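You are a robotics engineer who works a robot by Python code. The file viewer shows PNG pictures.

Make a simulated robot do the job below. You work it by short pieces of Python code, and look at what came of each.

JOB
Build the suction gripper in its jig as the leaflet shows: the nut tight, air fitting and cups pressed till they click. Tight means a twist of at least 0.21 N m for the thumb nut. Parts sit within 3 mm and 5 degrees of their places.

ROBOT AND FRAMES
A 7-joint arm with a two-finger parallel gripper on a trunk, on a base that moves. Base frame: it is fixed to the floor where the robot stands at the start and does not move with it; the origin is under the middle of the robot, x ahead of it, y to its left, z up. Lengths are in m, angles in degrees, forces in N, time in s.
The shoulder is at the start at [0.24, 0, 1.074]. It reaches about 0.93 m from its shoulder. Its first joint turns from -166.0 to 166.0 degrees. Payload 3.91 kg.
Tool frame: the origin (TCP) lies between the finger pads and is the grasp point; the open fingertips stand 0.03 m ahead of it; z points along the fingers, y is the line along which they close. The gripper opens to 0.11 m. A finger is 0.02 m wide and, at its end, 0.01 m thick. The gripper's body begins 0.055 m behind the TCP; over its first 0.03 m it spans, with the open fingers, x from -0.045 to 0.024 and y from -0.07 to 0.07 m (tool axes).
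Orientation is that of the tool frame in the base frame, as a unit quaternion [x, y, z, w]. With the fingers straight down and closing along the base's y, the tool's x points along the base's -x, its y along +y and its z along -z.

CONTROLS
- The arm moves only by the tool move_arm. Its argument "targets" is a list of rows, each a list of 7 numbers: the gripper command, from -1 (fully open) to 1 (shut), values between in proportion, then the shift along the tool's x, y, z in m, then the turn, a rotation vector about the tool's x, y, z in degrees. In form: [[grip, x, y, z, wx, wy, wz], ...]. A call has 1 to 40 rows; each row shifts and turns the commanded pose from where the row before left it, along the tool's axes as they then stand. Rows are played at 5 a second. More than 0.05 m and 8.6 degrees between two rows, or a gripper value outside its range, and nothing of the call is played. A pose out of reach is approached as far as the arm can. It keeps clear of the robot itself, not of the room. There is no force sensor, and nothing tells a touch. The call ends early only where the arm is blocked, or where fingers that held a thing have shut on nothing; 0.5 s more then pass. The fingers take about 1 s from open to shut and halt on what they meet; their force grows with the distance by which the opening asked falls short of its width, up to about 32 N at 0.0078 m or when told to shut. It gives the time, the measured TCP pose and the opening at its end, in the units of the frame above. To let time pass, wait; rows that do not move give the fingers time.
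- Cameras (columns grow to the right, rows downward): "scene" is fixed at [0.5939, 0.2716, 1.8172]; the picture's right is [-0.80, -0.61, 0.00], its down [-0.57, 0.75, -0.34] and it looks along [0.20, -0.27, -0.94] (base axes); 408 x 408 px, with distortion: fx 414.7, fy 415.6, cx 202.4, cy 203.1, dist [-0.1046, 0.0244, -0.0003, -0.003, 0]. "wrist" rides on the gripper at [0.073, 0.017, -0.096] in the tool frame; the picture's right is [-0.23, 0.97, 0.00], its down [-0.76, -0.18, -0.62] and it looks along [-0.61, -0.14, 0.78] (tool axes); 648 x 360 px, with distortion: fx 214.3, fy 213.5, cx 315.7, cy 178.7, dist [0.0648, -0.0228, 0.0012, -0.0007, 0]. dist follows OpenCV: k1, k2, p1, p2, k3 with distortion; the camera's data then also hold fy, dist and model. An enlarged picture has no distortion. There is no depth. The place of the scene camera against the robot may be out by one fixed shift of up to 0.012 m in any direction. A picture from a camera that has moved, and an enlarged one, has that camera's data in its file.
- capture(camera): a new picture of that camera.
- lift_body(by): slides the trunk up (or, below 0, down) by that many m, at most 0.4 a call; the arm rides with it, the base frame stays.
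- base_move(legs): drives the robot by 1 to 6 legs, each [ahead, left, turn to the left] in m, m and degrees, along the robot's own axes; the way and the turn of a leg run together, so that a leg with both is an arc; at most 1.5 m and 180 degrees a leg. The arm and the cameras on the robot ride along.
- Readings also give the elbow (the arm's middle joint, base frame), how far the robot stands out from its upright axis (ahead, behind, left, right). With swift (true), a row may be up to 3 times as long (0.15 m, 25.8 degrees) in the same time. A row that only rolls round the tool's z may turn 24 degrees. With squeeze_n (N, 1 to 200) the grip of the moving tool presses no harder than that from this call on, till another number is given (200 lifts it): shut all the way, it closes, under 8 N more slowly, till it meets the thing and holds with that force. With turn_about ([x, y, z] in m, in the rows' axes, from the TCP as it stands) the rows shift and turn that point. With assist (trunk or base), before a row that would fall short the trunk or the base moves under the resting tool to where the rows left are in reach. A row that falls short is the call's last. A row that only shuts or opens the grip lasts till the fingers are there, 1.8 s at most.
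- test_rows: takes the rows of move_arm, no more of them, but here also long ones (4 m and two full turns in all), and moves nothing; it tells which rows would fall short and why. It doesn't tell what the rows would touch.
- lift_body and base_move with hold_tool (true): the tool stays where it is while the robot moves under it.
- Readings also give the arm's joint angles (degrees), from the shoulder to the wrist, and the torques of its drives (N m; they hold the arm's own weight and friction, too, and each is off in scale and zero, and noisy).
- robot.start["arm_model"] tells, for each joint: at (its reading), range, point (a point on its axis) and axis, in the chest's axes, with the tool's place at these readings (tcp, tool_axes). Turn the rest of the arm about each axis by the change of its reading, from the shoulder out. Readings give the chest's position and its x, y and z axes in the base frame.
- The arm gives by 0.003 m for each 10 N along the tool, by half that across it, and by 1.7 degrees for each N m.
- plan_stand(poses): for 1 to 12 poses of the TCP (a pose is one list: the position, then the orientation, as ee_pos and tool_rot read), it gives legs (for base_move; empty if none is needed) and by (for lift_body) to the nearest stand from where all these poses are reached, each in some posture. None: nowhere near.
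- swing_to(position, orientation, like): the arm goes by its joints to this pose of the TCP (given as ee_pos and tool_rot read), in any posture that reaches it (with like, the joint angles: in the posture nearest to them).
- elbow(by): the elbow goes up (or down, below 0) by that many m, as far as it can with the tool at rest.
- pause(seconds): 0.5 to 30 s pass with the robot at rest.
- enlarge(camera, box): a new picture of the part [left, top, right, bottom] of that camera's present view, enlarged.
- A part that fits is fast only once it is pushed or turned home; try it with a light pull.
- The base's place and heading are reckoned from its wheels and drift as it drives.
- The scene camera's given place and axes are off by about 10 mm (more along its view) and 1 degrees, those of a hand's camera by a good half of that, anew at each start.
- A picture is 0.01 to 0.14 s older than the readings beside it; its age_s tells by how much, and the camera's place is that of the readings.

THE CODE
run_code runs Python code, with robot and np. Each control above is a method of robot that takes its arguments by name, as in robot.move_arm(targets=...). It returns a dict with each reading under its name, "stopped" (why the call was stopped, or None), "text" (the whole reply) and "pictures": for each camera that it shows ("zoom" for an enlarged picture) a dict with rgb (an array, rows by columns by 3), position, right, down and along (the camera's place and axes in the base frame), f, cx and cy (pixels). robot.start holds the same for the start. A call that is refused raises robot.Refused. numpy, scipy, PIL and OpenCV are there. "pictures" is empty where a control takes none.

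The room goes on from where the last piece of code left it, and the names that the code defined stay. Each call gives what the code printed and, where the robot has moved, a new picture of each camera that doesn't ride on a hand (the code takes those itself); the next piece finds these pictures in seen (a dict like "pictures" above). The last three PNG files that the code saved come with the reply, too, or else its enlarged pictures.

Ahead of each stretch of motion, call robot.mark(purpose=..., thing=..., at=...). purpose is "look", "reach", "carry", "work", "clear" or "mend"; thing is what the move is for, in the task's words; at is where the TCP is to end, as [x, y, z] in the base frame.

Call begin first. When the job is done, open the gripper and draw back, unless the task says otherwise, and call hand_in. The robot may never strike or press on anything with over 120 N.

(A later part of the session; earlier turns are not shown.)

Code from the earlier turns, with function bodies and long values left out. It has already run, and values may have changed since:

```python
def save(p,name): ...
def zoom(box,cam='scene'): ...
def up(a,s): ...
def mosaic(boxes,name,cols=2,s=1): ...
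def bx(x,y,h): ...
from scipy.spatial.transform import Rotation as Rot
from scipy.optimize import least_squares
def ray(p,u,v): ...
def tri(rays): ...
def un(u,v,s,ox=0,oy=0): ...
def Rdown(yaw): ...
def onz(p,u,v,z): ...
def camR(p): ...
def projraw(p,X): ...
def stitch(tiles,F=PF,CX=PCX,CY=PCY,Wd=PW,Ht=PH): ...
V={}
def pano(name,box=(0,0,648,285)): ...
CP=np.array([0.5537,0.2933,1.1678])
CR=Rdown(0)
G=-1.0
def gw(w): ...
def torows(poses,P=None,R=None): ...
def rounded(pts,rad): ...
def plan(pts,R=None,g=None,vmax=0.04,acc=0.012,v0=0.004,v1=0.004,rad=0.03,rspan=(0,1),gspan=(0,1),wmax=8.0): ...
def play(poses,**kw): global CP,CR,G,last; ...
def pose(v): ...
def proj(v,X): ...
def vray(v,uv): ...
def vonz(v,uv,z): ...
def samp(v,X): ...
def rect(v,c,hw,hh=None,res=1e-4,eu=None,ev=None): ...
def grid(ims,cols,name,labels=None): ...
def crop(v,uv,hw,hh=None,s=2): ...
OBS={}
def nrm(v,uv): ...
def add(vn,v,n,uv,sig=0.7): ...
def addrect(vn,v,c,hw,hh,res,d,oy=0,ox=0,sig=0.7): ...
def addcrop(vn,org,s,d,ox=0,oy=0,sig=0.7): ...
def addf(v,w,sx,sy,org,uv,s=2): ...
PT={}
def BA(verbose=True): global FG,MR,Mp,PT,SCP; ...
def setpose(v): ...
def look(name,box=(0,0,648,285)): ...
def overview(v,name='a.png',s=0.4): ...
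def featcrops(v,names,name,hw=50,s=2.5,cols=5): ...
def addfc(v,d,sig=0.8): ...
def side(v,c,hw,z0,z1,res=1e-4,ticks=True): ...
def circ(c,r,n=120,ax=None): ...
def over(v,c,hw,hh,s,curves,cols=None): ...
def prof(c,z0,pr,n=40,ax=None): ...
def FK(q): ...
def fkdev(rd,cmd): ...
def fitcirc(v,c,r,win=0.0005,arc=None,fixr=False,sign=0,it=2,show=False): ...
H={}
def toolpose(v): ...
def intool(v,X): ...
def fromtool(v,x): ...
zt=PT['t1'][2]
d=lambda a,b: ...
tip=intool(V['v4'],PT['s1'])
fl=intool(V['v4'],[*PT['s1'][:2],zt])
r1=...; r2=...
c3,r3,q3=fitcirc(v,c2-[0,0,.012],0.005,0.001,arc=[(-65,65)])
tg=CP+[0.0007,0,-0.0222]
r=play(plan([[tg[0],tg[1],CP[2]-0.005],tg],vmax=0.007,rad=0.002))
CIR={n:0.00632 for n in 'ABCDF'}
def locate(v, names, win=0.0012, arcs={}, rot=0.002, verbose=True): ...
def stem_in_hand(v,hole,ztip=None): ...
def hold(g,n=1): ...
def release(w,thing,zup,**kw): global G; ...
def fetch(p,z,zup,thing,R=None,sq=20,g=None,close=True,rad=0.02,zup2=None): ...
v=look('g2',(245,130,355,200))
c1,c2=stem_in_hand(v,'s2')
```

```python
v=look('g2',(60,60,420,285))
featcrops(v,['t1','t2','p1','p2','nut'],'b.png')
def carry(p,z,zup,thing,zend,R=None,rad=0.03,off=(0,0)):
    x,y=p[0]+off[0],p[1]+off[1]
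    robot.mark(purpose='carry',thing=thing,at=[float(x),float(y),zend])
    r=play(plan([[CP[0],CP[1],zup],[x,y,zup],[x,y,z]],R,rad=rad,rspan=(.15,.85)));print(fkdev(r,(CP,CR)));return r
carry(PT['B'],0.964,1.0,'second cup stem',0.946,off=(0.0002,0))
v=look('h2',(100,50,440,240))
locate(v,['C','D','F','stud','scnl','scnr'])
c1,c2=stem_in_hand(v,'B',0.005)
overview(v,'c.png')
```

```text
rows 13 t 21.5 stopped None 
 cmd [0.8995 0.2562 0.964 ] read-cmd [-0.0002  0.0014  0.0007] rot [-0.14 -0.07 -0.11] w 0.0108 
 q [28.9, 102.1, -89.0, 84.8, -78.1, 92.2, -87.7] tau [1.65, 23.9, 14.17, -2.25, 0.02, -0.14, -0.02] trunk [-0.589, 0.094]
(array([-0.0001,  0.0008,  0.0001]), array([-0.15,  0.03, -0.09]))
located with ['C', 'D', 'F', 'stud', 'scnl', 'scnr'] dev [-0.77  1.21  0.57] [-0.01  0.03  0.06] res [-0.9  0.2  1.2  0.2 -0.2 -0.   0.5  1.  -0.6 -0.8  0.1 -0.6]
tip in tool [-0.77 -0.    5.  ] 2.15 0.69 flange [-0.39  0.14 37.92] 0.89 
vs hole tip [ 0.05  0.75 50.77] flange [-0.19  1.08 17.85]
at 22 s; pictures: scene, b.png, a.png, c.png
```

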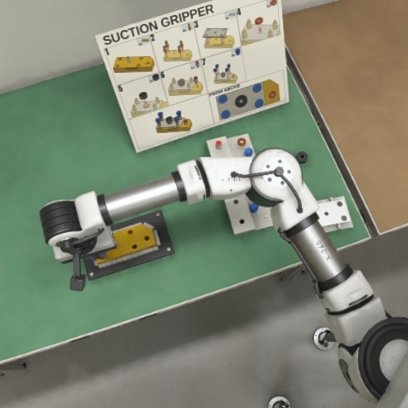

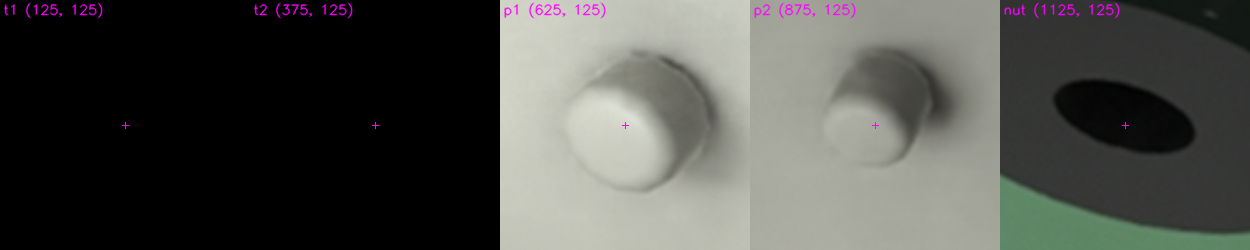

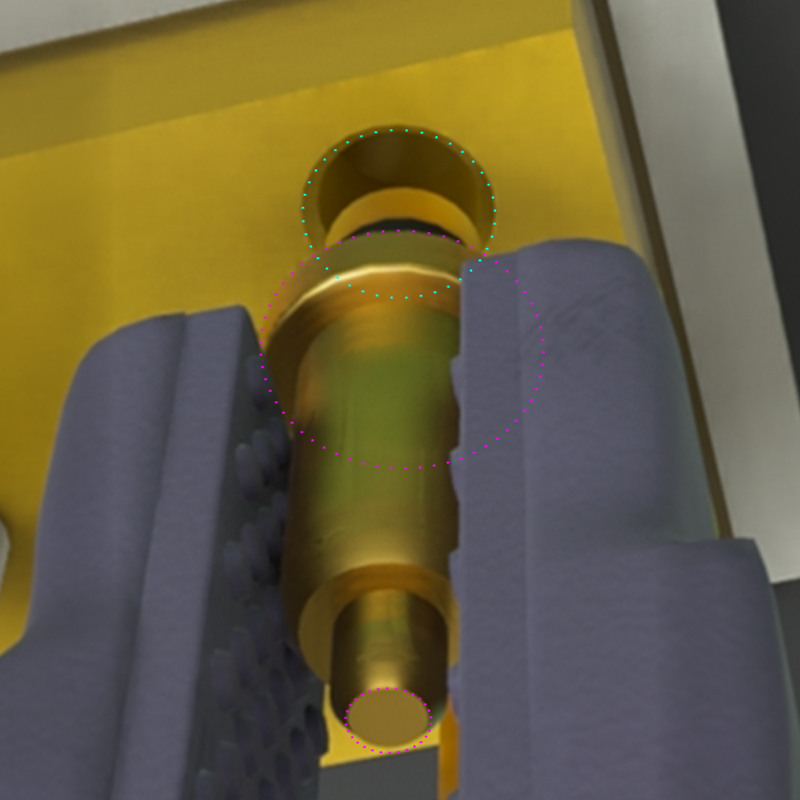

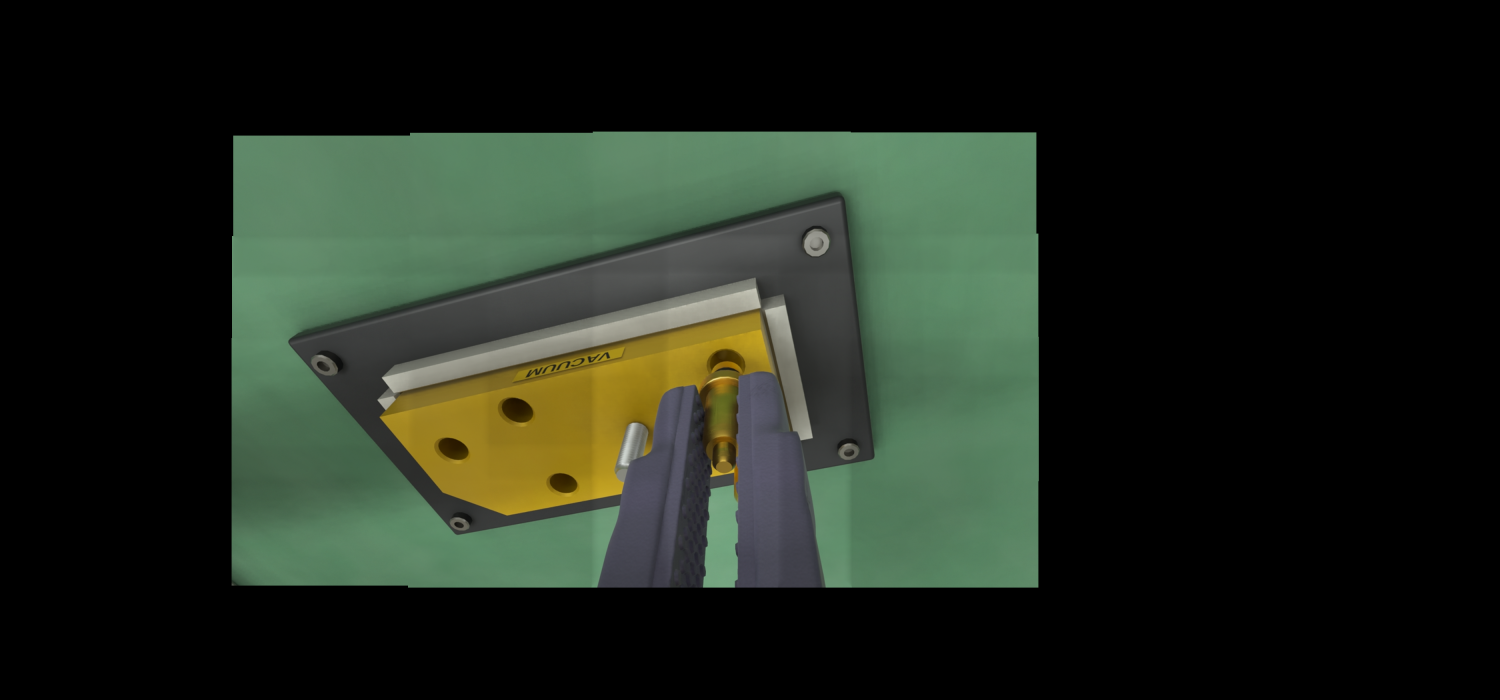

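```python
c,rr,q=fitcirc(V['v5'],PT['scnl']+PT['scfr']-PT['scnr'],0.0021,0.0006);PT['scfl']=c;CIR['scfl']=rr;print(c,rr,q)
BL=['A','B','C','D','F','stud','k1','k2','k3','k4']
def locate(v,names,win=0.001,arcs={},rot=0.002,update=True,coarse=True):
    P,Rc=v['cmd'];setpose(v);c0=PT['stud'].copy()
    def pz(x):
        Rt=(Rot.from_rotvec(x[3:6])*Rc).as_matrix();return P+x[:3]+Rt@Mp,Rt@MR
    def pt(n,x): return c0+Rot.from_rotvec([0,0,x[8]]).apply(PT[n]-c0)+[x[6],x[7],0] if n in BL else PT[n]
    def score(dx):
        s=0
        for n in names:
            if n in arcs: continue
            a=samp(v,np.array([circ(PT[n]+dx,CIR[n]+e,60) for e in(-1.5e-4,1.5e-4)])).astype(float);s+=np.minimum(np.linalg.norm(a[0]-a[1],axis=1),20).mean()
            if n in 'ABCDF':
                a=samp(v,np.array([circ(PT[n]+dx-[0,0,.001],0.0053+e,60) for e in(-1.5e-4,1.5e-4)])).astype(float);s+=np.minimum(np.linalg.norm(a[0]-a[1],axis=1),40).mean()
        return s
    g=np.arange(-win*2,win*2+1e-5,2e-4);best=max((score(np.array([a,b,0])),a,b) for a in g for b in g);v['o']=v['o']-[best[1],best[2],0];x=np.zeros(9)
    for it in range(3):
        ob={}
        for n in names:
            c,rr,q=fitcirc(v,pt(n,x),CIR[n],0.0005 if it==0 else 0.0003,arc=arcs.get(n),fixr=n in arcs)
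            if q>0.6 and abs(rr-CIR[n])<1.5e-4: ob[n]=proj(v,c)
        def f(x):
            t=dict(v);t['o'],t['R']=pz(x)
            return np.r_[np.concatenate([(proj(t,pt(n,x))-ob[n])/0.6 for n in ob]),x[:3]/0.001,x[3:6]/rot,x[6:8]/0.0005,x[8]/0.006]
        s=least_squares(f,np.zeros(9),x_scale=1e-3,loss='soft_l1');x=s.x;v['o'],v['R']=pz(x)
    v['ob']=ob
    print('located with',list(ob),'dev',(x[:3]*1e3).round(2),np.degrees(x[3:6]).round(2),'block',(x[6:8]*1e3).round(2),np.degrees(x[8]).round(2),'res',(s.fun[:-9]*.6).round(1))
    if update:
        new={n:pt(n,x) for n in BL};PT.update(new)
    return x
PT_first={k:x.copy() for k,x in PT.items()}
locate(v,['B','C','D','F','scnl','scnr','scfr','scfl'],arcs=dict(B=[(-90,90)]))
c1,c2=stem_in_hand(v,'B',0.0048)
```

```text
[0.97073777 0.2505939  0.89061813] 0.0021280543420864858 1.0
located with ['B', 'C', 'D', 'F', 'scnl', 'scnr', 'scfr', 'scfl'] dev [-0.74  1.23  0.21] [-0.09  0.06  0.03] block [-0.24  0.32] 0.22 res [ 0.  -0.  -0.4 -0.   0.6 -0.1 -0.2  0.3  0.2 -0.3  0.1  0.2 -0.  -0.  -0.3  0. ]
tip in tool [-0.6   0.05  4.8 ] 2.15 0.69 flange [-0.28  0.18 37.72] 0.89 
vs hole tip [ 0.37  0.55 50.61] flange [ 0.14  0.8  17.69]
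at 22 s; pictures: a.png
```

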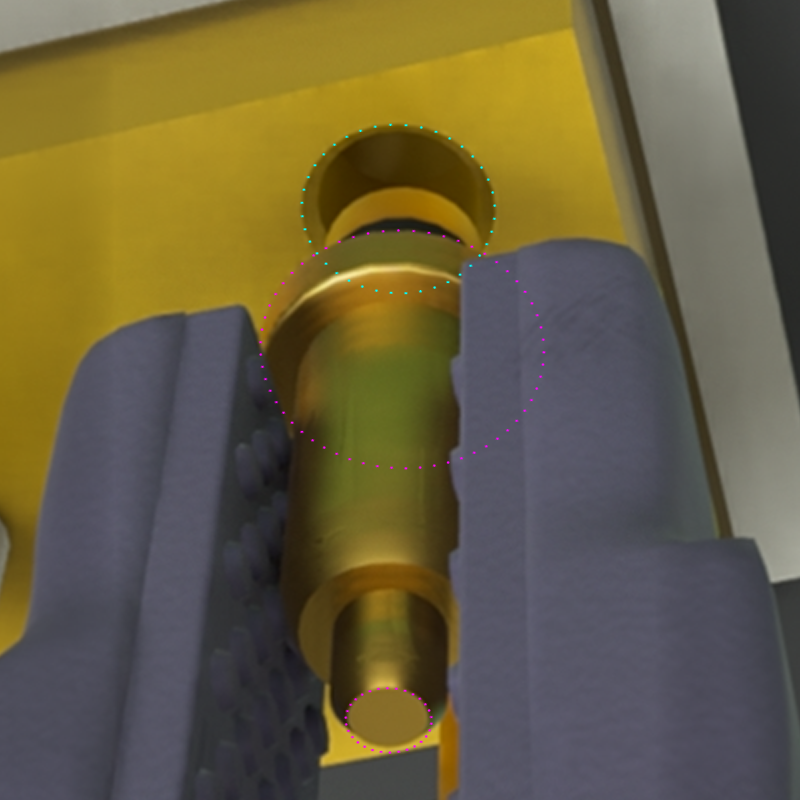

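```python
def insert(err,thing,extra=0.0006,vmax=0.007,lead=0.004):
    tg=CP-np.array(err)-[0,0,extra]
    robot.mark(purpose='carry',thing=thing,at=tg.tolist())
    r=play(plan([[tg[0],tg[1],CP[2]-lead],tg],vmax=vmax,rad=0.002));print(fkdev(r,(CP,CR)));return r
insert(c2-PT['B'],'second cup stem')
v=look('i2',(100,70,400,250))
locate(v,['C','D','F','scnl','scnr','scfr','scfl'])
c1,c2=stem_in_hand(v,'B',0.0048)
```

```text
rows 3 t 22.5 stopped None 
 cmd [0.8994 0.2554 0.9457] read-cmd [-0.0002  0.0008  0.0028] rot [-0.04 -0.11 -0.11] w 0.0108 
 q [29.2, 100.8, -90.0, 85.7, -79.3, 90.8, -87.5] tau [1.37, 21.73, 11.31, -1.71, -0.11, -0.2, 0.03] trunk [-0.589, 0.094]
(array([-0.0002,  0.0011,  0.0012]), array([-0.04, -0.06,  0.06]))
located with ['C', 'D', 'F', 'scnr', 'scfr', 'scfl'] dev [-0.93 -0.25 -0.24] [-0.36  0.01  0.04] block [-0.39  0.03] -0.01 res [ 0.9  0.9  0.1 -0.4 -1.3  0.1 -0.1 -0.8  2.7  0.9 -1.  -0.1]
tip in tool [-0.42  0.05  4.8 ] 2.03 0.94 flange [-0.24  0.15 37.72] 0.89 
vs hole tip [ 0.28 -1.67 31.87] flange [ 0.18 -1.68 -1.05]
at 23 s; pictures: scene, a.png
```

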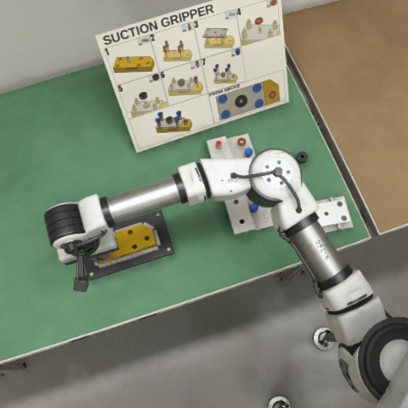

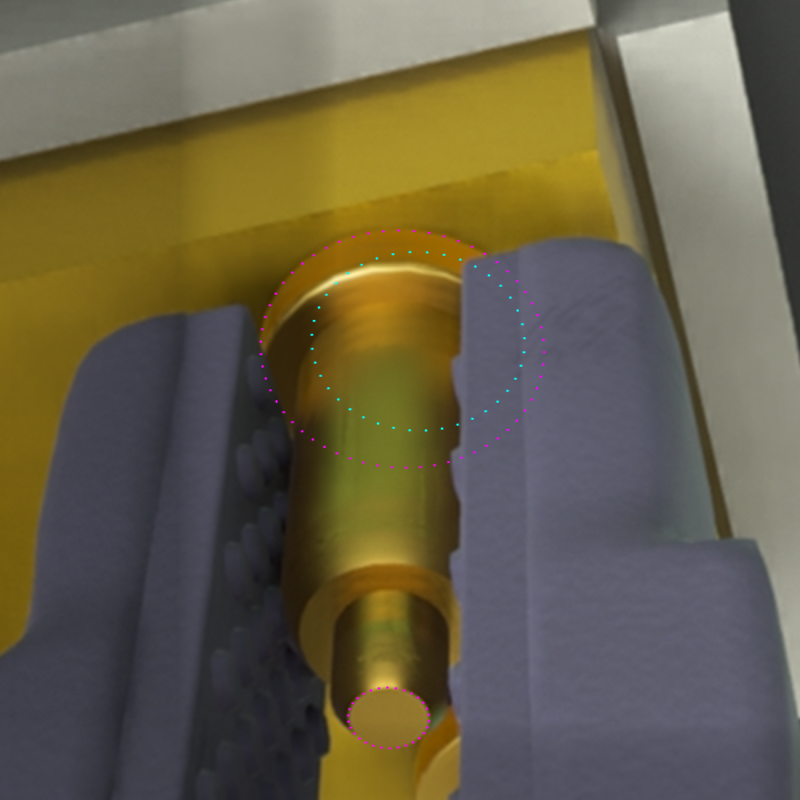

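```python
def findfeat(v,n,c,rng=0.003,arc=None):
    o,_=pose(v);a0=np.arctan2(o[1]-c[1],o[0]-c[0])
    th=np.radians(np.arange(0,360,6.) if arc is None else np.concatenate([np.arange(a,b,6.) for a,b in arc]))+a0
    D=np.stack([np.cos(th),np.sin(th),0*th],1)
    rings=[(0,CIR[n],20)]+([(-.001,.0053,40)] if n in list('ABCDF') else [(0,.0043,15)] if n.startswith('sc') else [])
    g=np.arange(-rng,rng+1e-6,1.5e-4);dx=np.array([(a,b,0) for a in g for b in g]);s=0
    for dz,r0,cap in rings:
        a=[samp(v,c+[0,0,dz]+dx[:,None]+(r0+e)*D[None]).astype(float) for e in(-1.5e-4,1.5e-4)]
        s=s+np.minimum(np.linalg.norm(a[0]-a[1],axis=2),cap).mean(1)
    return fitcirc(v,c+dx[s.argmax()],CIR[n],0.0003,arc=arc,fixr=arc is not None)
def locate(v,names,arcs={},rot=0.002,update=True,extra={}):
    P,Rc=v['cmd'];c0=PT['stud'].copy();dp,dr=fkdev(v['read'],v['cmd']);xp=np.r_[dp,np.radians(dr),0,0,0]
    def pz(x):
        Rt=(Rot.from_rotvec(x[3:6])*Rc).as_matrix();return P+x[:3]+Rt@Mp,Rt@MR
    def pt(n,x): return c0+Rot.from_rotvec([0,0,x[8]]).apply(PT[n]-c0)+[x[6],x[7],0] if n in BL else PT[n]
    x=xp.copy();v['o'],v['R']=pz(x)
    for it in range(2):
        ob=dict(extra)
        for n in names:
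            c,rr,q=findfeat(v,n,pt(n,x),0.003 if it==0 else 0.0006,arcs.get(n))
            if q>0.6 and abs(rr-CIR[n])<1.5e-4: ob[n]=proj(v,c)
        def f(x):
            t=dict(v);t['o'],t['R']=pz(x)
            return np.r_[np.concatenate([(proj(t,pt(n,x))-ob[n])/0.6 for n in ob]),(x-xp)[:3]/0.001,(x-xp)[3:6]/rot,x[6:8]/0.0005,x[8]/0.006]
        s=least_squares(f,x,x_scale=1e-3,loss='soft_l1');x=s.x;v['o'],v['R']=pz(x)
    v['ob']=ob
    print('located with',list(ob),'dev',(x[:3]*1e3).round(2),np.degrees(x[3:6]).round(2),'block',(x[6:8]*1e3).round(2),np.degrees(x[8]).round(2),'res',(s.fun[:-9]*.6).round(1))
    if update:
        new={n:pt(n,x) for n in BL};PT.update(new)
    return x
locate(V['h2'],['B','C','D','F','scnl','scnr','scfr','scfl'],arcs=dict(B=[(-90,90)]))
locate(v,['C','D','F','scnl','scnr','scfr','scfl'])
c1,c2=stem_in_hand(v,'B',0.0048)
```

```text
located with ['B', 'C', 'D', 'F', 'scnl', 'scnr', 'scfr', 'scfl'] dev [-0.69  1.3   0.08] [-0.15  0.06  0.01] block [0.39 0.04] 0.02 res [-0.  -0.1 -0.3 -0.1  0.4 -0.1 -0.1  0.2  0.1 -0.3 -0.   0.3  0.2 -0.2 -0.2  0.2]
located with ['C', 'D', 'F', 'scnl', 'scnr', 'scfr', 'scfl'] dev [-0.75  0.89  1.37] [-0.1  -0.04  0.07] block [-0.02 -0.02] 0.04 res [-0.2 -0.2  0.2 -0.1 -0.   0.3  0.  -0.1  0.   0.  -0.   0.1 -0.1  0.1]
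tip in tool [-0.42  0.05  4.8 ] 2.02 0.94 flange [-0.25  0.13 37.72] 0.89 
vs hole tip [ 0.14 -0.53 33.47] flange [ 0.07 -0.42  0.55]
at 23 s; pictures: a.png
```

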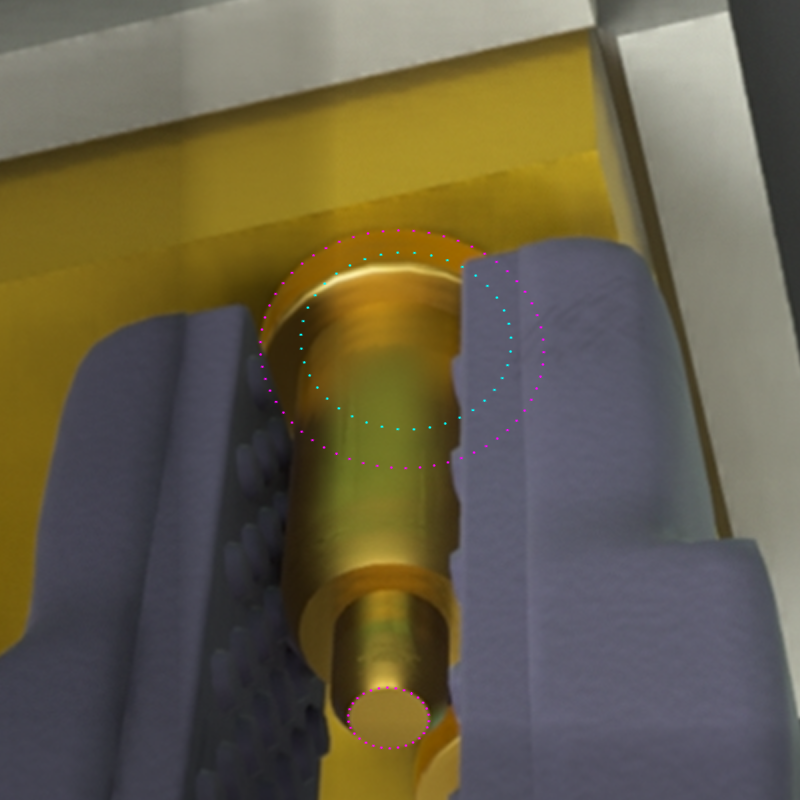

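```python
release(0.028,'second cup stem',0.998)
fetch(PT['s3'],0.9348,0.998,'third cup stem',zup2=0.988)
v=look('g3',(20,30,420,285))
c1,c2=stem_in_hand(v,'s3');overview(v,'b.png')
```

```text
rows 1 t 23.4 stopped None 
 cmd [0.8994 0.2554 0.9457] read-cmd [-0.0001  0.0003 -0.0005] rot [-0.04 -0.11 -0.11] w 0.0277 
 q [29.3, 100.8, -90.1, 85.8, -79.4, 90.6, -87.5] tau [1.71, 24.39, 13.51, -1.54, 0.01, -0.23, 0.05] trunk [-0.589, 0.094]
rows 15 t 28.6 stopped None 
 cmd [ 0.7764 -0.0635  0.9348] read-cmd [-0.0008 -0.0003  0.0012] rot [-0.04 -0.11 -0.11] w 0.0108 
 q [78.3, 97.4, -85.0, 109.8, -81.5, 92.1, -112.1] tau [1.55, 20.2, 13.66, -1.31, 0.06, -0.19, 0.01] trunk [-0.589, 0.094]
(array([ 0.0001, -0.001 ,  0.0013]), array([-0.1 , -0.13,  0.07]))
tip in tool [0.51 0.1  4.75] 2.0 0.92 flange [ 0.53  0.16 37.68] 1.0 
vs hole tip [-0.36  0.38 -0.  ] flange [ -0.33   0.44 -32.92]
at 29 s; pictures: scene, a.png, b.png
```

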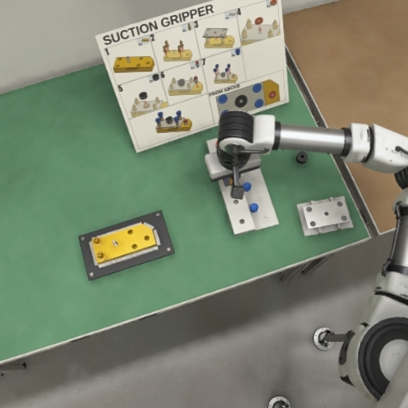

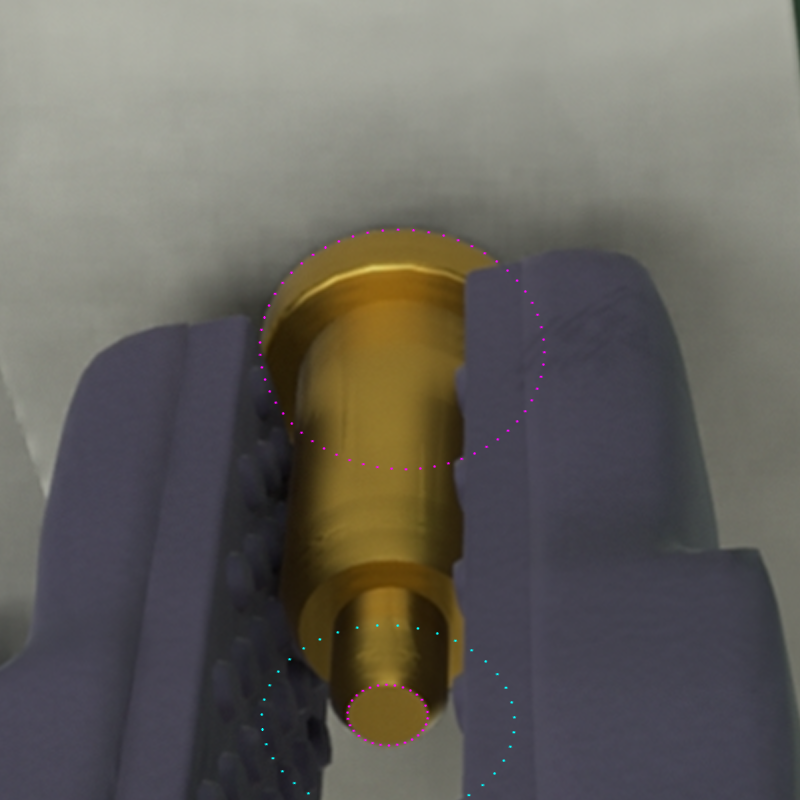

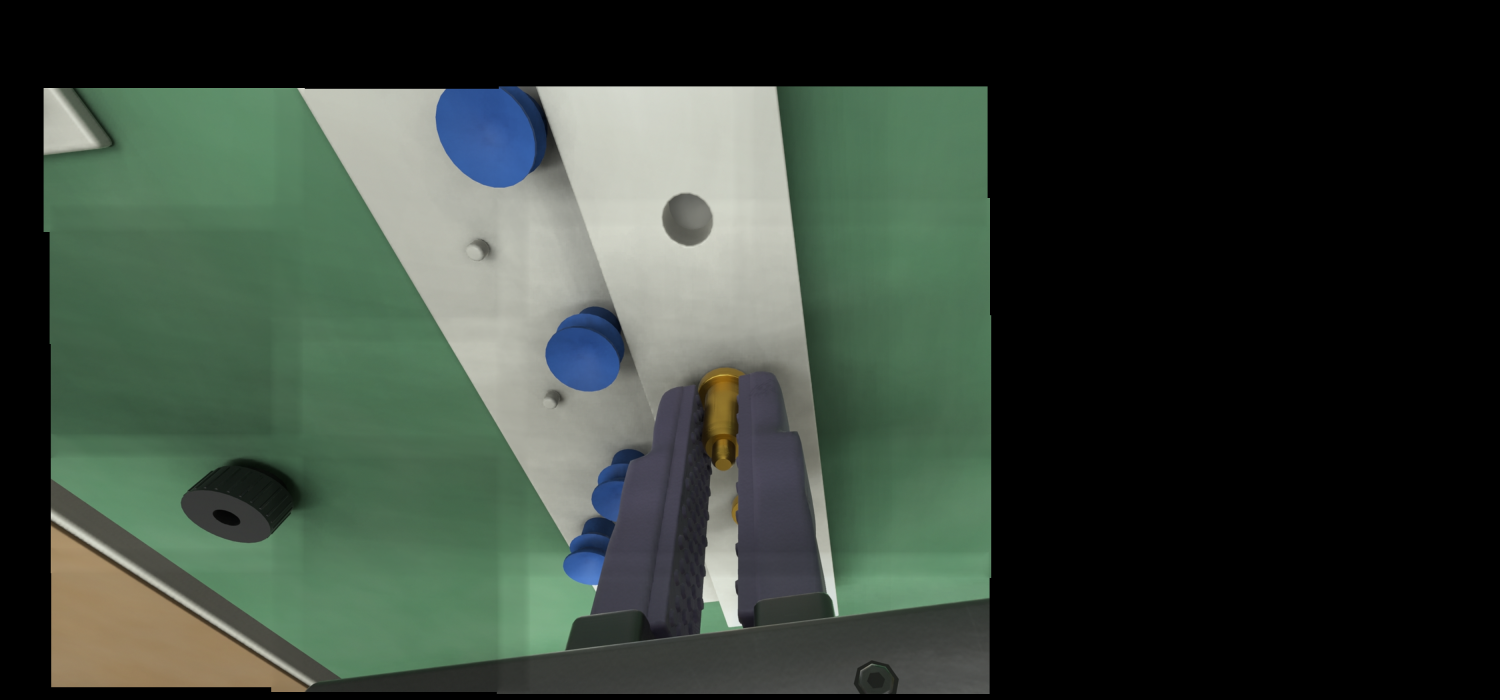

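```python
featcrops(v,['p2','p3','nut'],'b.png')
carry(PT['C'],0.965,0.992,'third cup stem',0.946,off=(0.0004,-0.0005))
v=look('h3',(130,20,640,240))
locate(v,['C','D','F','stud','scnl','scnr','scfr','scfl'],arcs=dict(C=[(-90,90)]))
c1,c2=stem_in_hand(v,'C',0.0055)
overview(v,'c.png')
```

```text
rows 11 t 31.4 stopped None 
 cmd [0.8861 0.1731 0.965 ] read-cmd [-0.0001  0.0012  0.001 ] rot [ 0.04 -0.25 -0.  ] w 0.0108 
 q [40.8, 102.2, -87.5, 91.9, -77.8, 92.0, -92.4] tau [1.75, 23.58, 14.44, -1.83, 0.06, -0.12, 0.04] trunk [-0.589, 0.094]
(array([-0.0004,  0.0011,  0.0007]), array([-0.02, -0.08, -0.03]))
code19:16: RuntimeWarning: invalid value encountered in divide
  m[:,abs(rr-r)>win]=0;j=m.argmax(1);P=c+rr[j][:,None]*D;wt=np.sqrt(np.minimum(m.max(1)/np.median(m.max(1)),1))
Traceback (most recent call last):
  File "code28", line 5, in <module>
    locate(v,['C','D','F','stud','scnl','scnr','scfr','scfl'],arcs=dict(C=[(-90,90)]))
    ~~~~~~^^^^^^^^^^^^^^^^^^^^^^^^^^^^^^^^^^^^^^^^^^^^^^^^^^^^^^^^^^^^^^^^^^^^^^^^^^^^
  File "code26", line 21, in locate
    c,rr,q=findfeat(v,n,pt(n,x),0.003 if it==0 else 0.0006,arcs.get(n))
           ~~~~~~~~^^^^^^^^^^^^^^^^^^^^^^^^^^^^^^^^^^^^^^^^^^^^^^^^^^^^
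  File "code26", line 11, in findfeat
    return fitcirc(v,c+dx[s.argmax()],CIR[n],0.0003,arc=arc,fixr=arc is not None)
  File "code19", line 18, in fitcirc
    s=least_squares(f,[c[0],c[1],r],loss='cauchy',f_scale=8e-5,x_scale=1e-3,xtol=1e-12,ftol=1e-12,gtol=1e-15);c[:2]=s.x[:2];r=r if fixr else s.x[2];win=max(win*.6,3e-4)
ValueError: Residuals are not finite in the initial point.
at 31 s; pictures: scene, b.png
```

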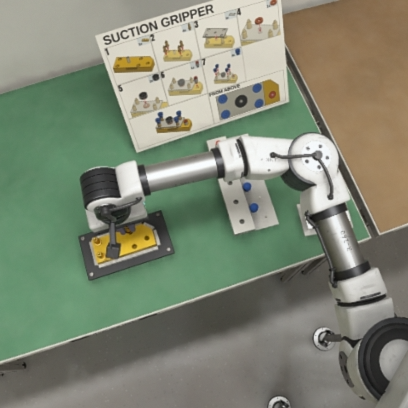

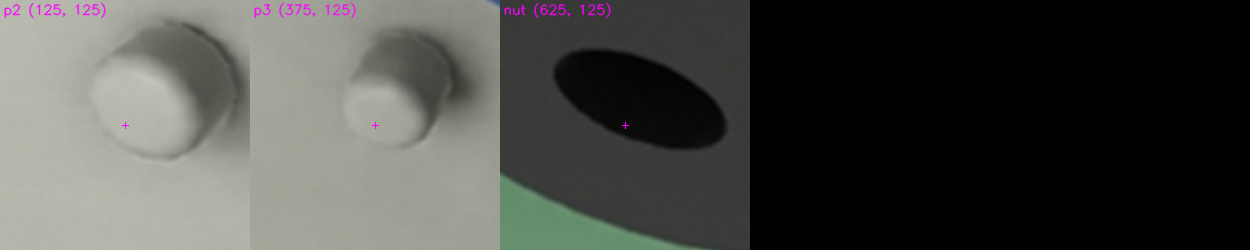

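```python
_ff=findfeat
def findfeat(v,n,c,rng=0.003,arc=None):
    try: return _ff(v,n,c,rng,arc)
    except ValueError: return c,0,0
import warnings;warnings.filterwarnings('ignore')
locate(v,['C','D','F','stud','scnl','scnr','scfr','scfl'],arcs=dict(C=[(-90,90)]))
c1,c2=stem_in_hand(v,'C',0.0058)
overview(v,'c.png')
```

```text
located with ['C', 'D', 'F', 'stud', 'scnr', 'scfr', 'scfl'] dev [-0.49  1.58  0.32] [-0.09 -0.02 -0.03] block [ 0.14 -0.1 ] -0.12 res [-0.7  0.3 -0.1  0.  -0.1  0.1  0.7 -0.3 -0.   0.   0.2 -0.2 -0.2  0. ]
tip in tool [-0.37 -0.11  5.8 ] 2.02 0.93 flange [-0.03  0.05 38.72] 0.95 
vs hole tip [ 0.1   0.84 50.72] flange [-0.07  1.12 17.8 ]
at 31 s; pictures: a.png, c.png
```

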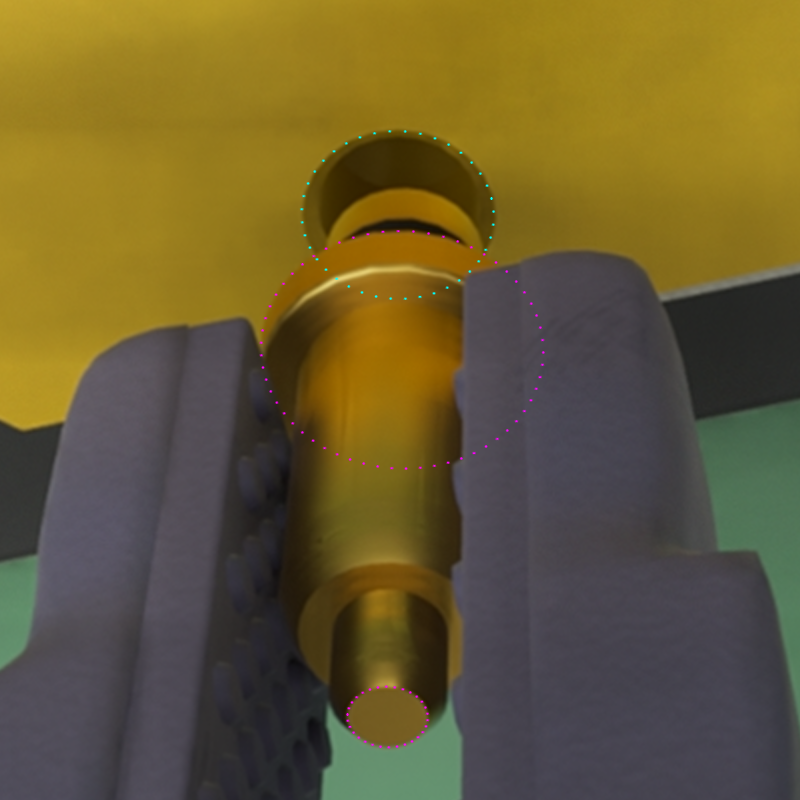

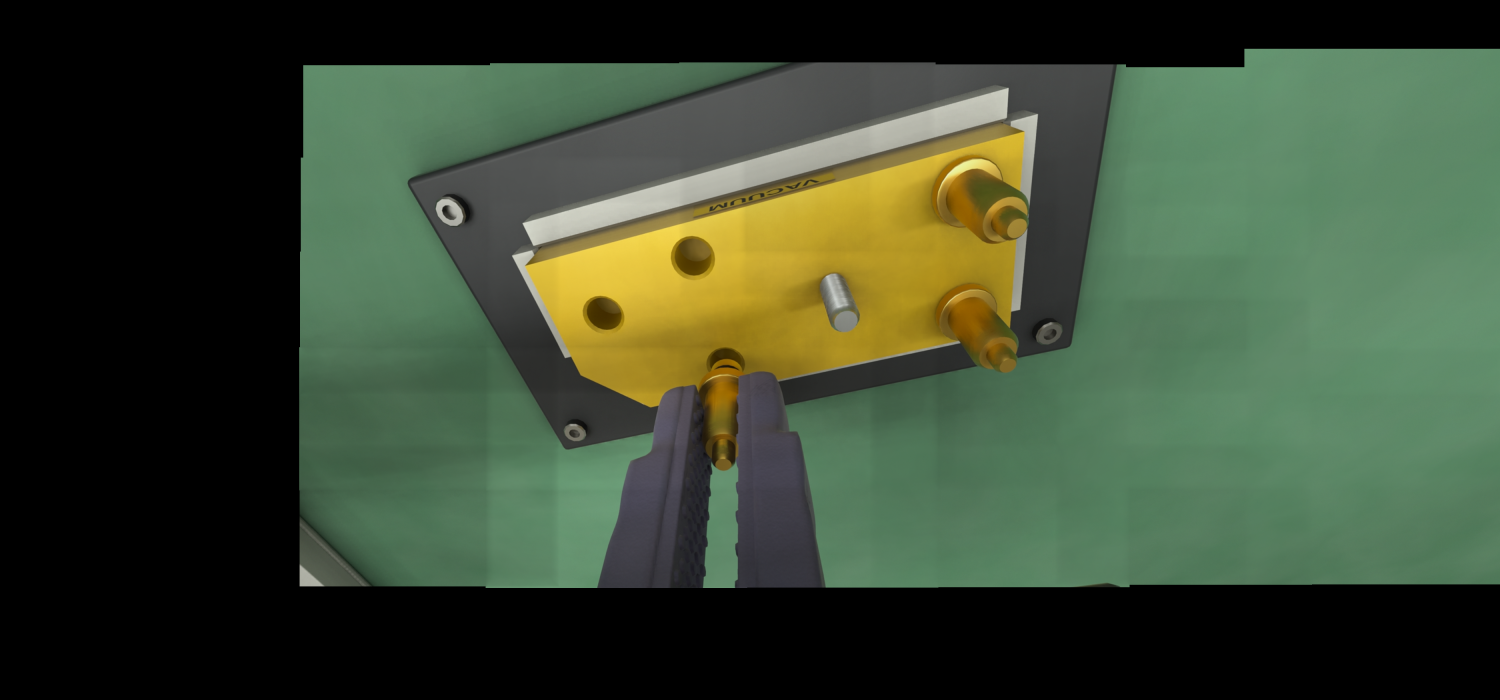

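```python
insert(c2-PT['C'],'third cup stem',extra=0.0005)
v=look('i3',(130,20,600,240))
locate(v,['D','F','stud','scnr','scfr','scfl'])
c1,c2=stem_in_hand(v,'C',0.0058)
```

```text
rows 3 t 32.2 stopped None 
 cmd [0.8861 0.172  0.9467] read-cmd [-0.0014  0.002   0.0026] rot [ 0.   -0.36 -0.  ] w 0.0108 
 q [41.1, 100.9, -88.8, 92.7, -79.2, 90.6, -92.2] tau [1.65, 21.37, 12.34, -1.43, -0.09, -0.14, 0.02] trunk [-0.589, 0.094]
(array([-0.0004,  0.0005,  0.0007]), array([-0.04, -0.15, -0.04]))
located with ['D', 'F', 'stud', 'scnr', 'scfr', 'scfl'] dev [-0.62  1.3   0.73] [-0.07  0.01 -0.03] block [ 0.04 -0.04] -0.02 res [-0.2 -0.1 -0.3  0.1  0.4  0.1  0.1  0.   0.1 -0.1 -0.2 -0.1]
tip in tool [-0.37 -0.12  5.8 ] 2.02 0.93 flange [-0.05 -0.01 38.72] 1.0 
vs hole tip [ 0.01 -0.52 32.83] flange [-0.19 -0.28 -0.09]
at 32 s; pictures: scene, a.png
```

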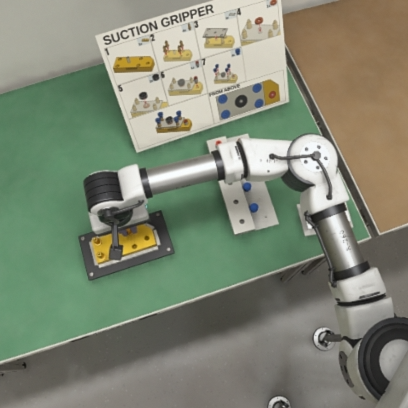

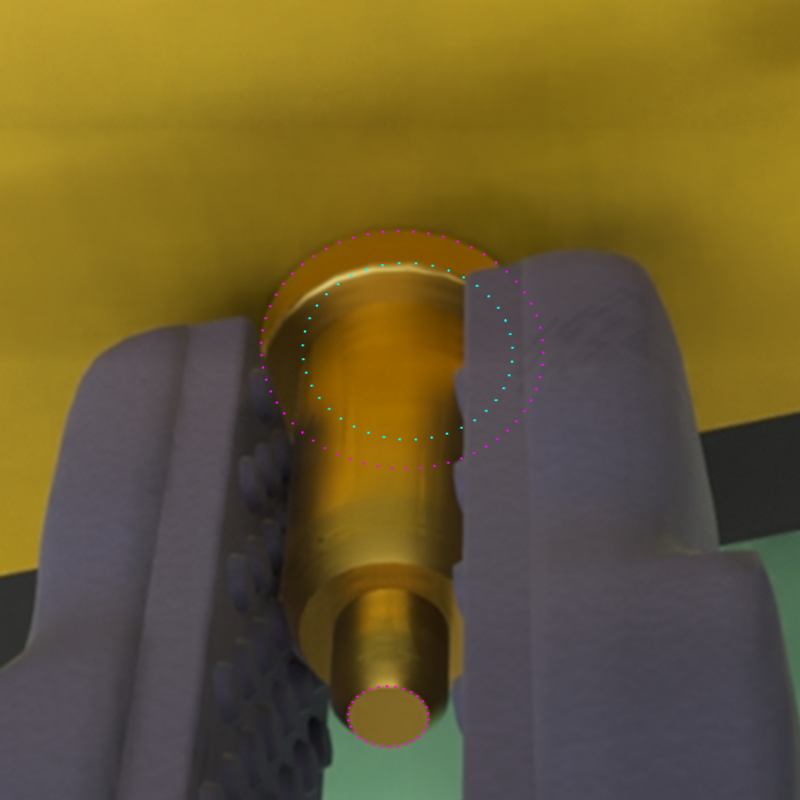

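```python
release(0.028,'third cup stem',0.995)
fetch(PT['s4']+[0,0.0008,0],0.9342,0.995,'fourth cup stem',zup2=0.988)
v=look('g4',(0,0,420,285))
c1,c2=stem_in_hand(v,'s4');overview(v,'b.png');featcrops(v,['p2','p3','p4','nut','wpin','t3','t4'],'c.png')
```

```text
rows 1 t 33.0 stopped None 
 cmd [0.8861 0.172  0.9467] read-cmd [-0.0004  0.001   0.0008] rot [ 0.   -0.36 -0.  ] w 0.0278 
 q [41.1, 100.9, -88.8, 92.8, -79.3, 90.5, -92.1] tau [1.57, 22.77, 14.0, -1.84, 0.04, -0.16, -0.01] trunk [-0.589, 0.094]
rows 13 t 37.1 stopped None 
 cmd [ 0.8158 -0.0933  0.9342] read-cmd [-0.0006  0.0002  0.0014] rot [-0.07 -0.22 -0.  ] w 0.0105 
 q [74.3, 97.2, -86.4, 99.6, -82.5, 92.1, -118.3] tau [1.61, 22.02, 14.23, -1.54, 0.06, -0.23, 0.06] trunk [-0.589, 0.094]
(array([0.0007, 0.0003, 0.0002]), array([-0.09, -0.28, -0.04]))
tip in tool [ 0.29 -0.98  4.75] 1.86 0.7 flange [-0.28 -1.68 37.68] 0.51 
vs hole tip [-0.82  0.18 -0.54] flange [ -0.76  -0.72 -33.46]
at 37 s; pictures: scene, a.png, b.png, c.png
```

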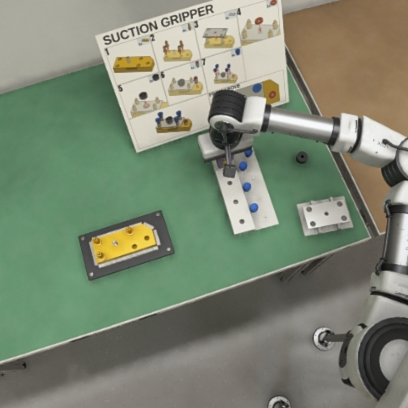

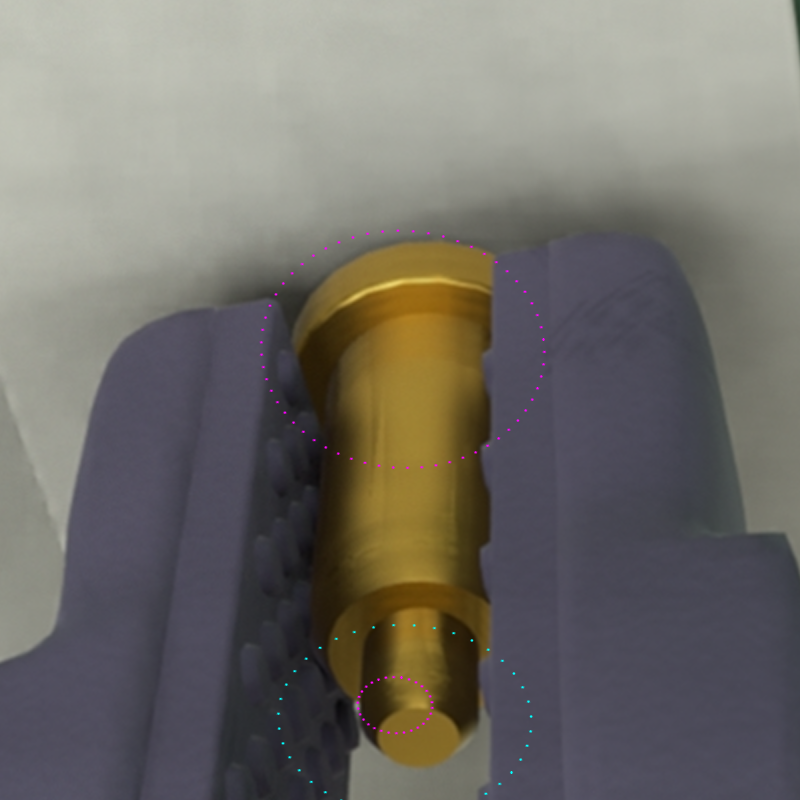

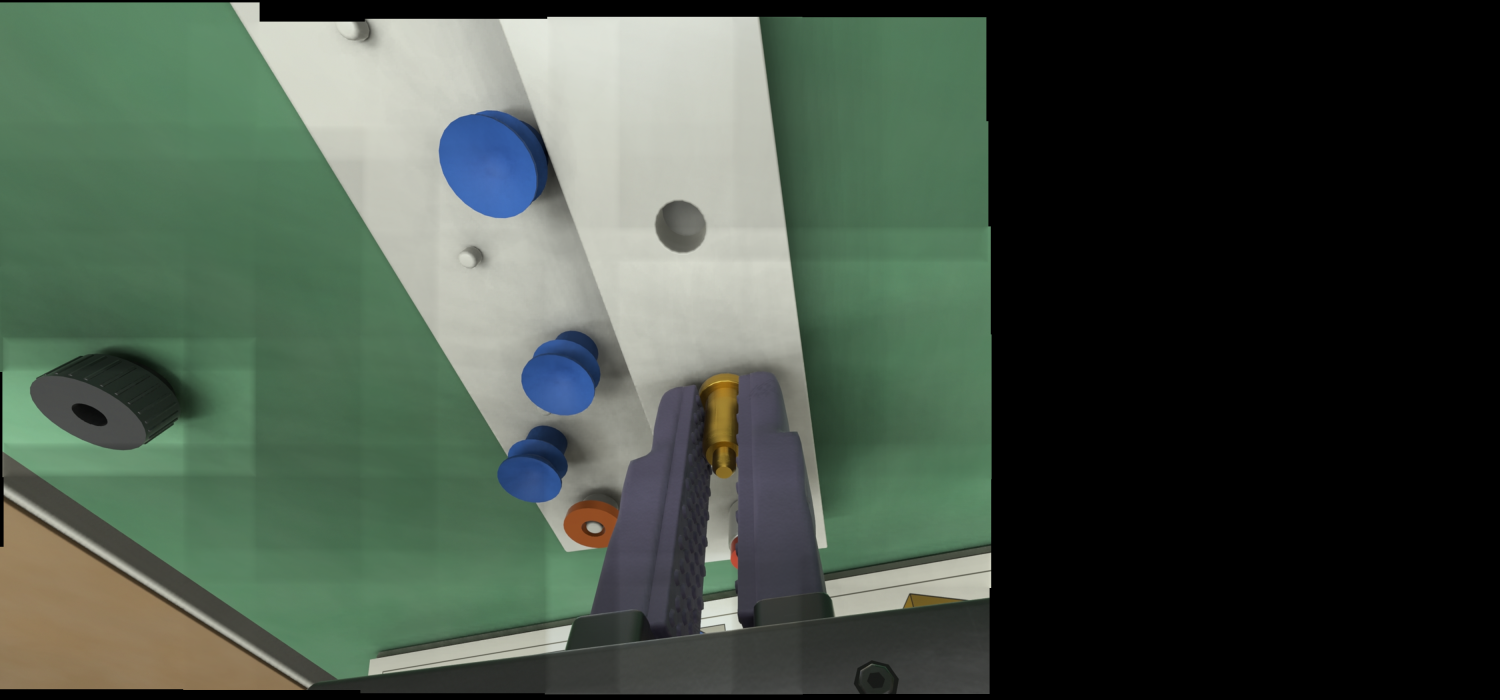

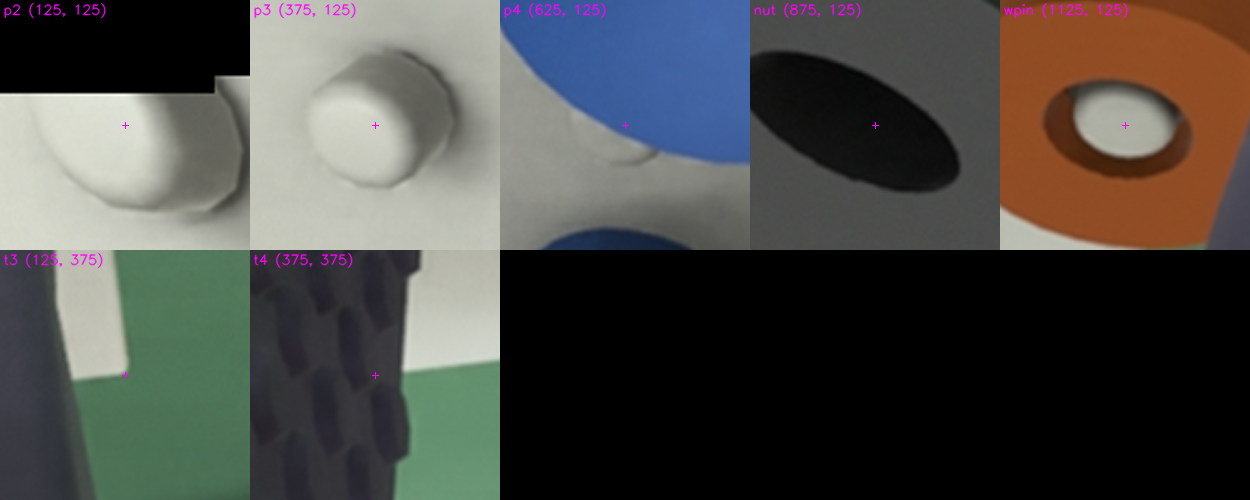

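```python
def ringscore(v,c,r,arc=None,cap=25):
    o,_=pose(v);a0=np.arctan2(o[1]-c[1],o[0]-c[0])
    th=np.radians(np.arange(0,360,6.) if arc is None else np.concatenate([np.arange(a,b,3.) for a,b in arc]))+a0
    D=np.stack([np.cos(th),np.sin(th),0*th],1);a=samp(v,np.array([c+(r+e)*D for e in(-1.5e-4,1.5e-4)])).astype(float)
    return np.minimum(np.linalg.norm(a[0]-a[1],axis=1),cap).mean()
def stem_in_hand(v,hole,ztip):
    bx_=max((ringscore(v,fromtool(v,[x,y,ztip]),.00203)+ringscore(v,fromtool(v,[x+.0002,y,ztip+.033]),.0085,[(-35,75)]),x,y) for x in np.arange(-.003,.003,1e-4) for y in (-2e-4,0,2e-4))
    c1,r1,q1=fitcirc(v,fromtool(v,[bx_[1],bx_[2],ztip]),0.00203,0.0003)
    c2,r2,q2=fitcirc(v,fromtool(v,[bx_[1],bx_[2],ztip+.033]),0.0085,0.0006,arc=[(-35,70)],fixr=True)
    print('tip in tool',(intool(v,c1)*1e3).round(2),round(r1*1e3,2),round(q1,2),'flange',(intool(v,c2)*1e3).round(2),round(q2,2),'\nvs hole tip',((c1-PT[hole])*1e3).round(2),'flange',((c2-PT[hole])*1e3).round(2))
    grid([over(v,c2+[0,0,.005],200,200,2,[circ(c1,r1,30),circ(c2,r2,60),circ(PT[hole],.00632,40)],[(255,0,255)]*2+[(0,255,255)])],1,'a.png')
    return c1,c2
c1,c2=stem_in_hand(v,'s4',0.0044)
inh=CR.apply(intool(v,c2))
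carry(PT['D'],0.964,0.992,'fourth cup stem',0.946,off=(0.0005-inh[0],-0.0013-inh[1]))
v=look('h4',(130,20,640,270))
locate(v,['D','F','stud','scnl','scnr','scfr','scfl'],arcs=dict(D=[(-90,90)]))
c1,c2=stem_in_hand(v,'D',0.0044)
overview(v,'c.png')
```

```text
tip in tool [-1.76 -0.28  4.4 ] 2.03 0.92 flange [-1.22 -0.14 37.4 ] 0.97 
vs hole tip [ 1.26 -0.46 -0.18] flange [  0.9   -0.03 -33.18]
rows 12 t 39.9 stopped None 
 cmd [0.8558 0.1934 0.964 ] read-cmd [-0.0012  0.0001  0.0008] rot [-0.11 -0.33 -0.  ] w 0.0105 
 q [41.8, 102.9, -86.9, 98.6, -77.1, 91.1, -86.7] tau [2.12, 21.28, 13.85, -1.8, 0.0, -0.13, 0.02] trunk [-0.589, 0.094]
(array([-0.0008, -0.0003,  0.0008]), array([-0.2 , -0.25, -0.04]))
located with ['D', 'stud', 'scnl', 'scnr', 'scfr', 'scfl'] dev [-1.12  0.24  0.1 ] [-0.18 -0.18  0.01] block [-0.22  0.04] 0.04 res [-0.3 -0.1  0.3  0.2  0.  -0.2 -0.   0.   0.4 -0.1 -0.4  0.2]
tip in tool [-1.76 -0.28  4.4 ] 2.06 0.93 flange [-1.15 -0.03 37.4 ] 0.89 
vs hole tip [-0.04 -1.52 50.91] flange [-0.29 -1.06 17.91]
at 40 s; pictures: scene, a.png, c.png
```

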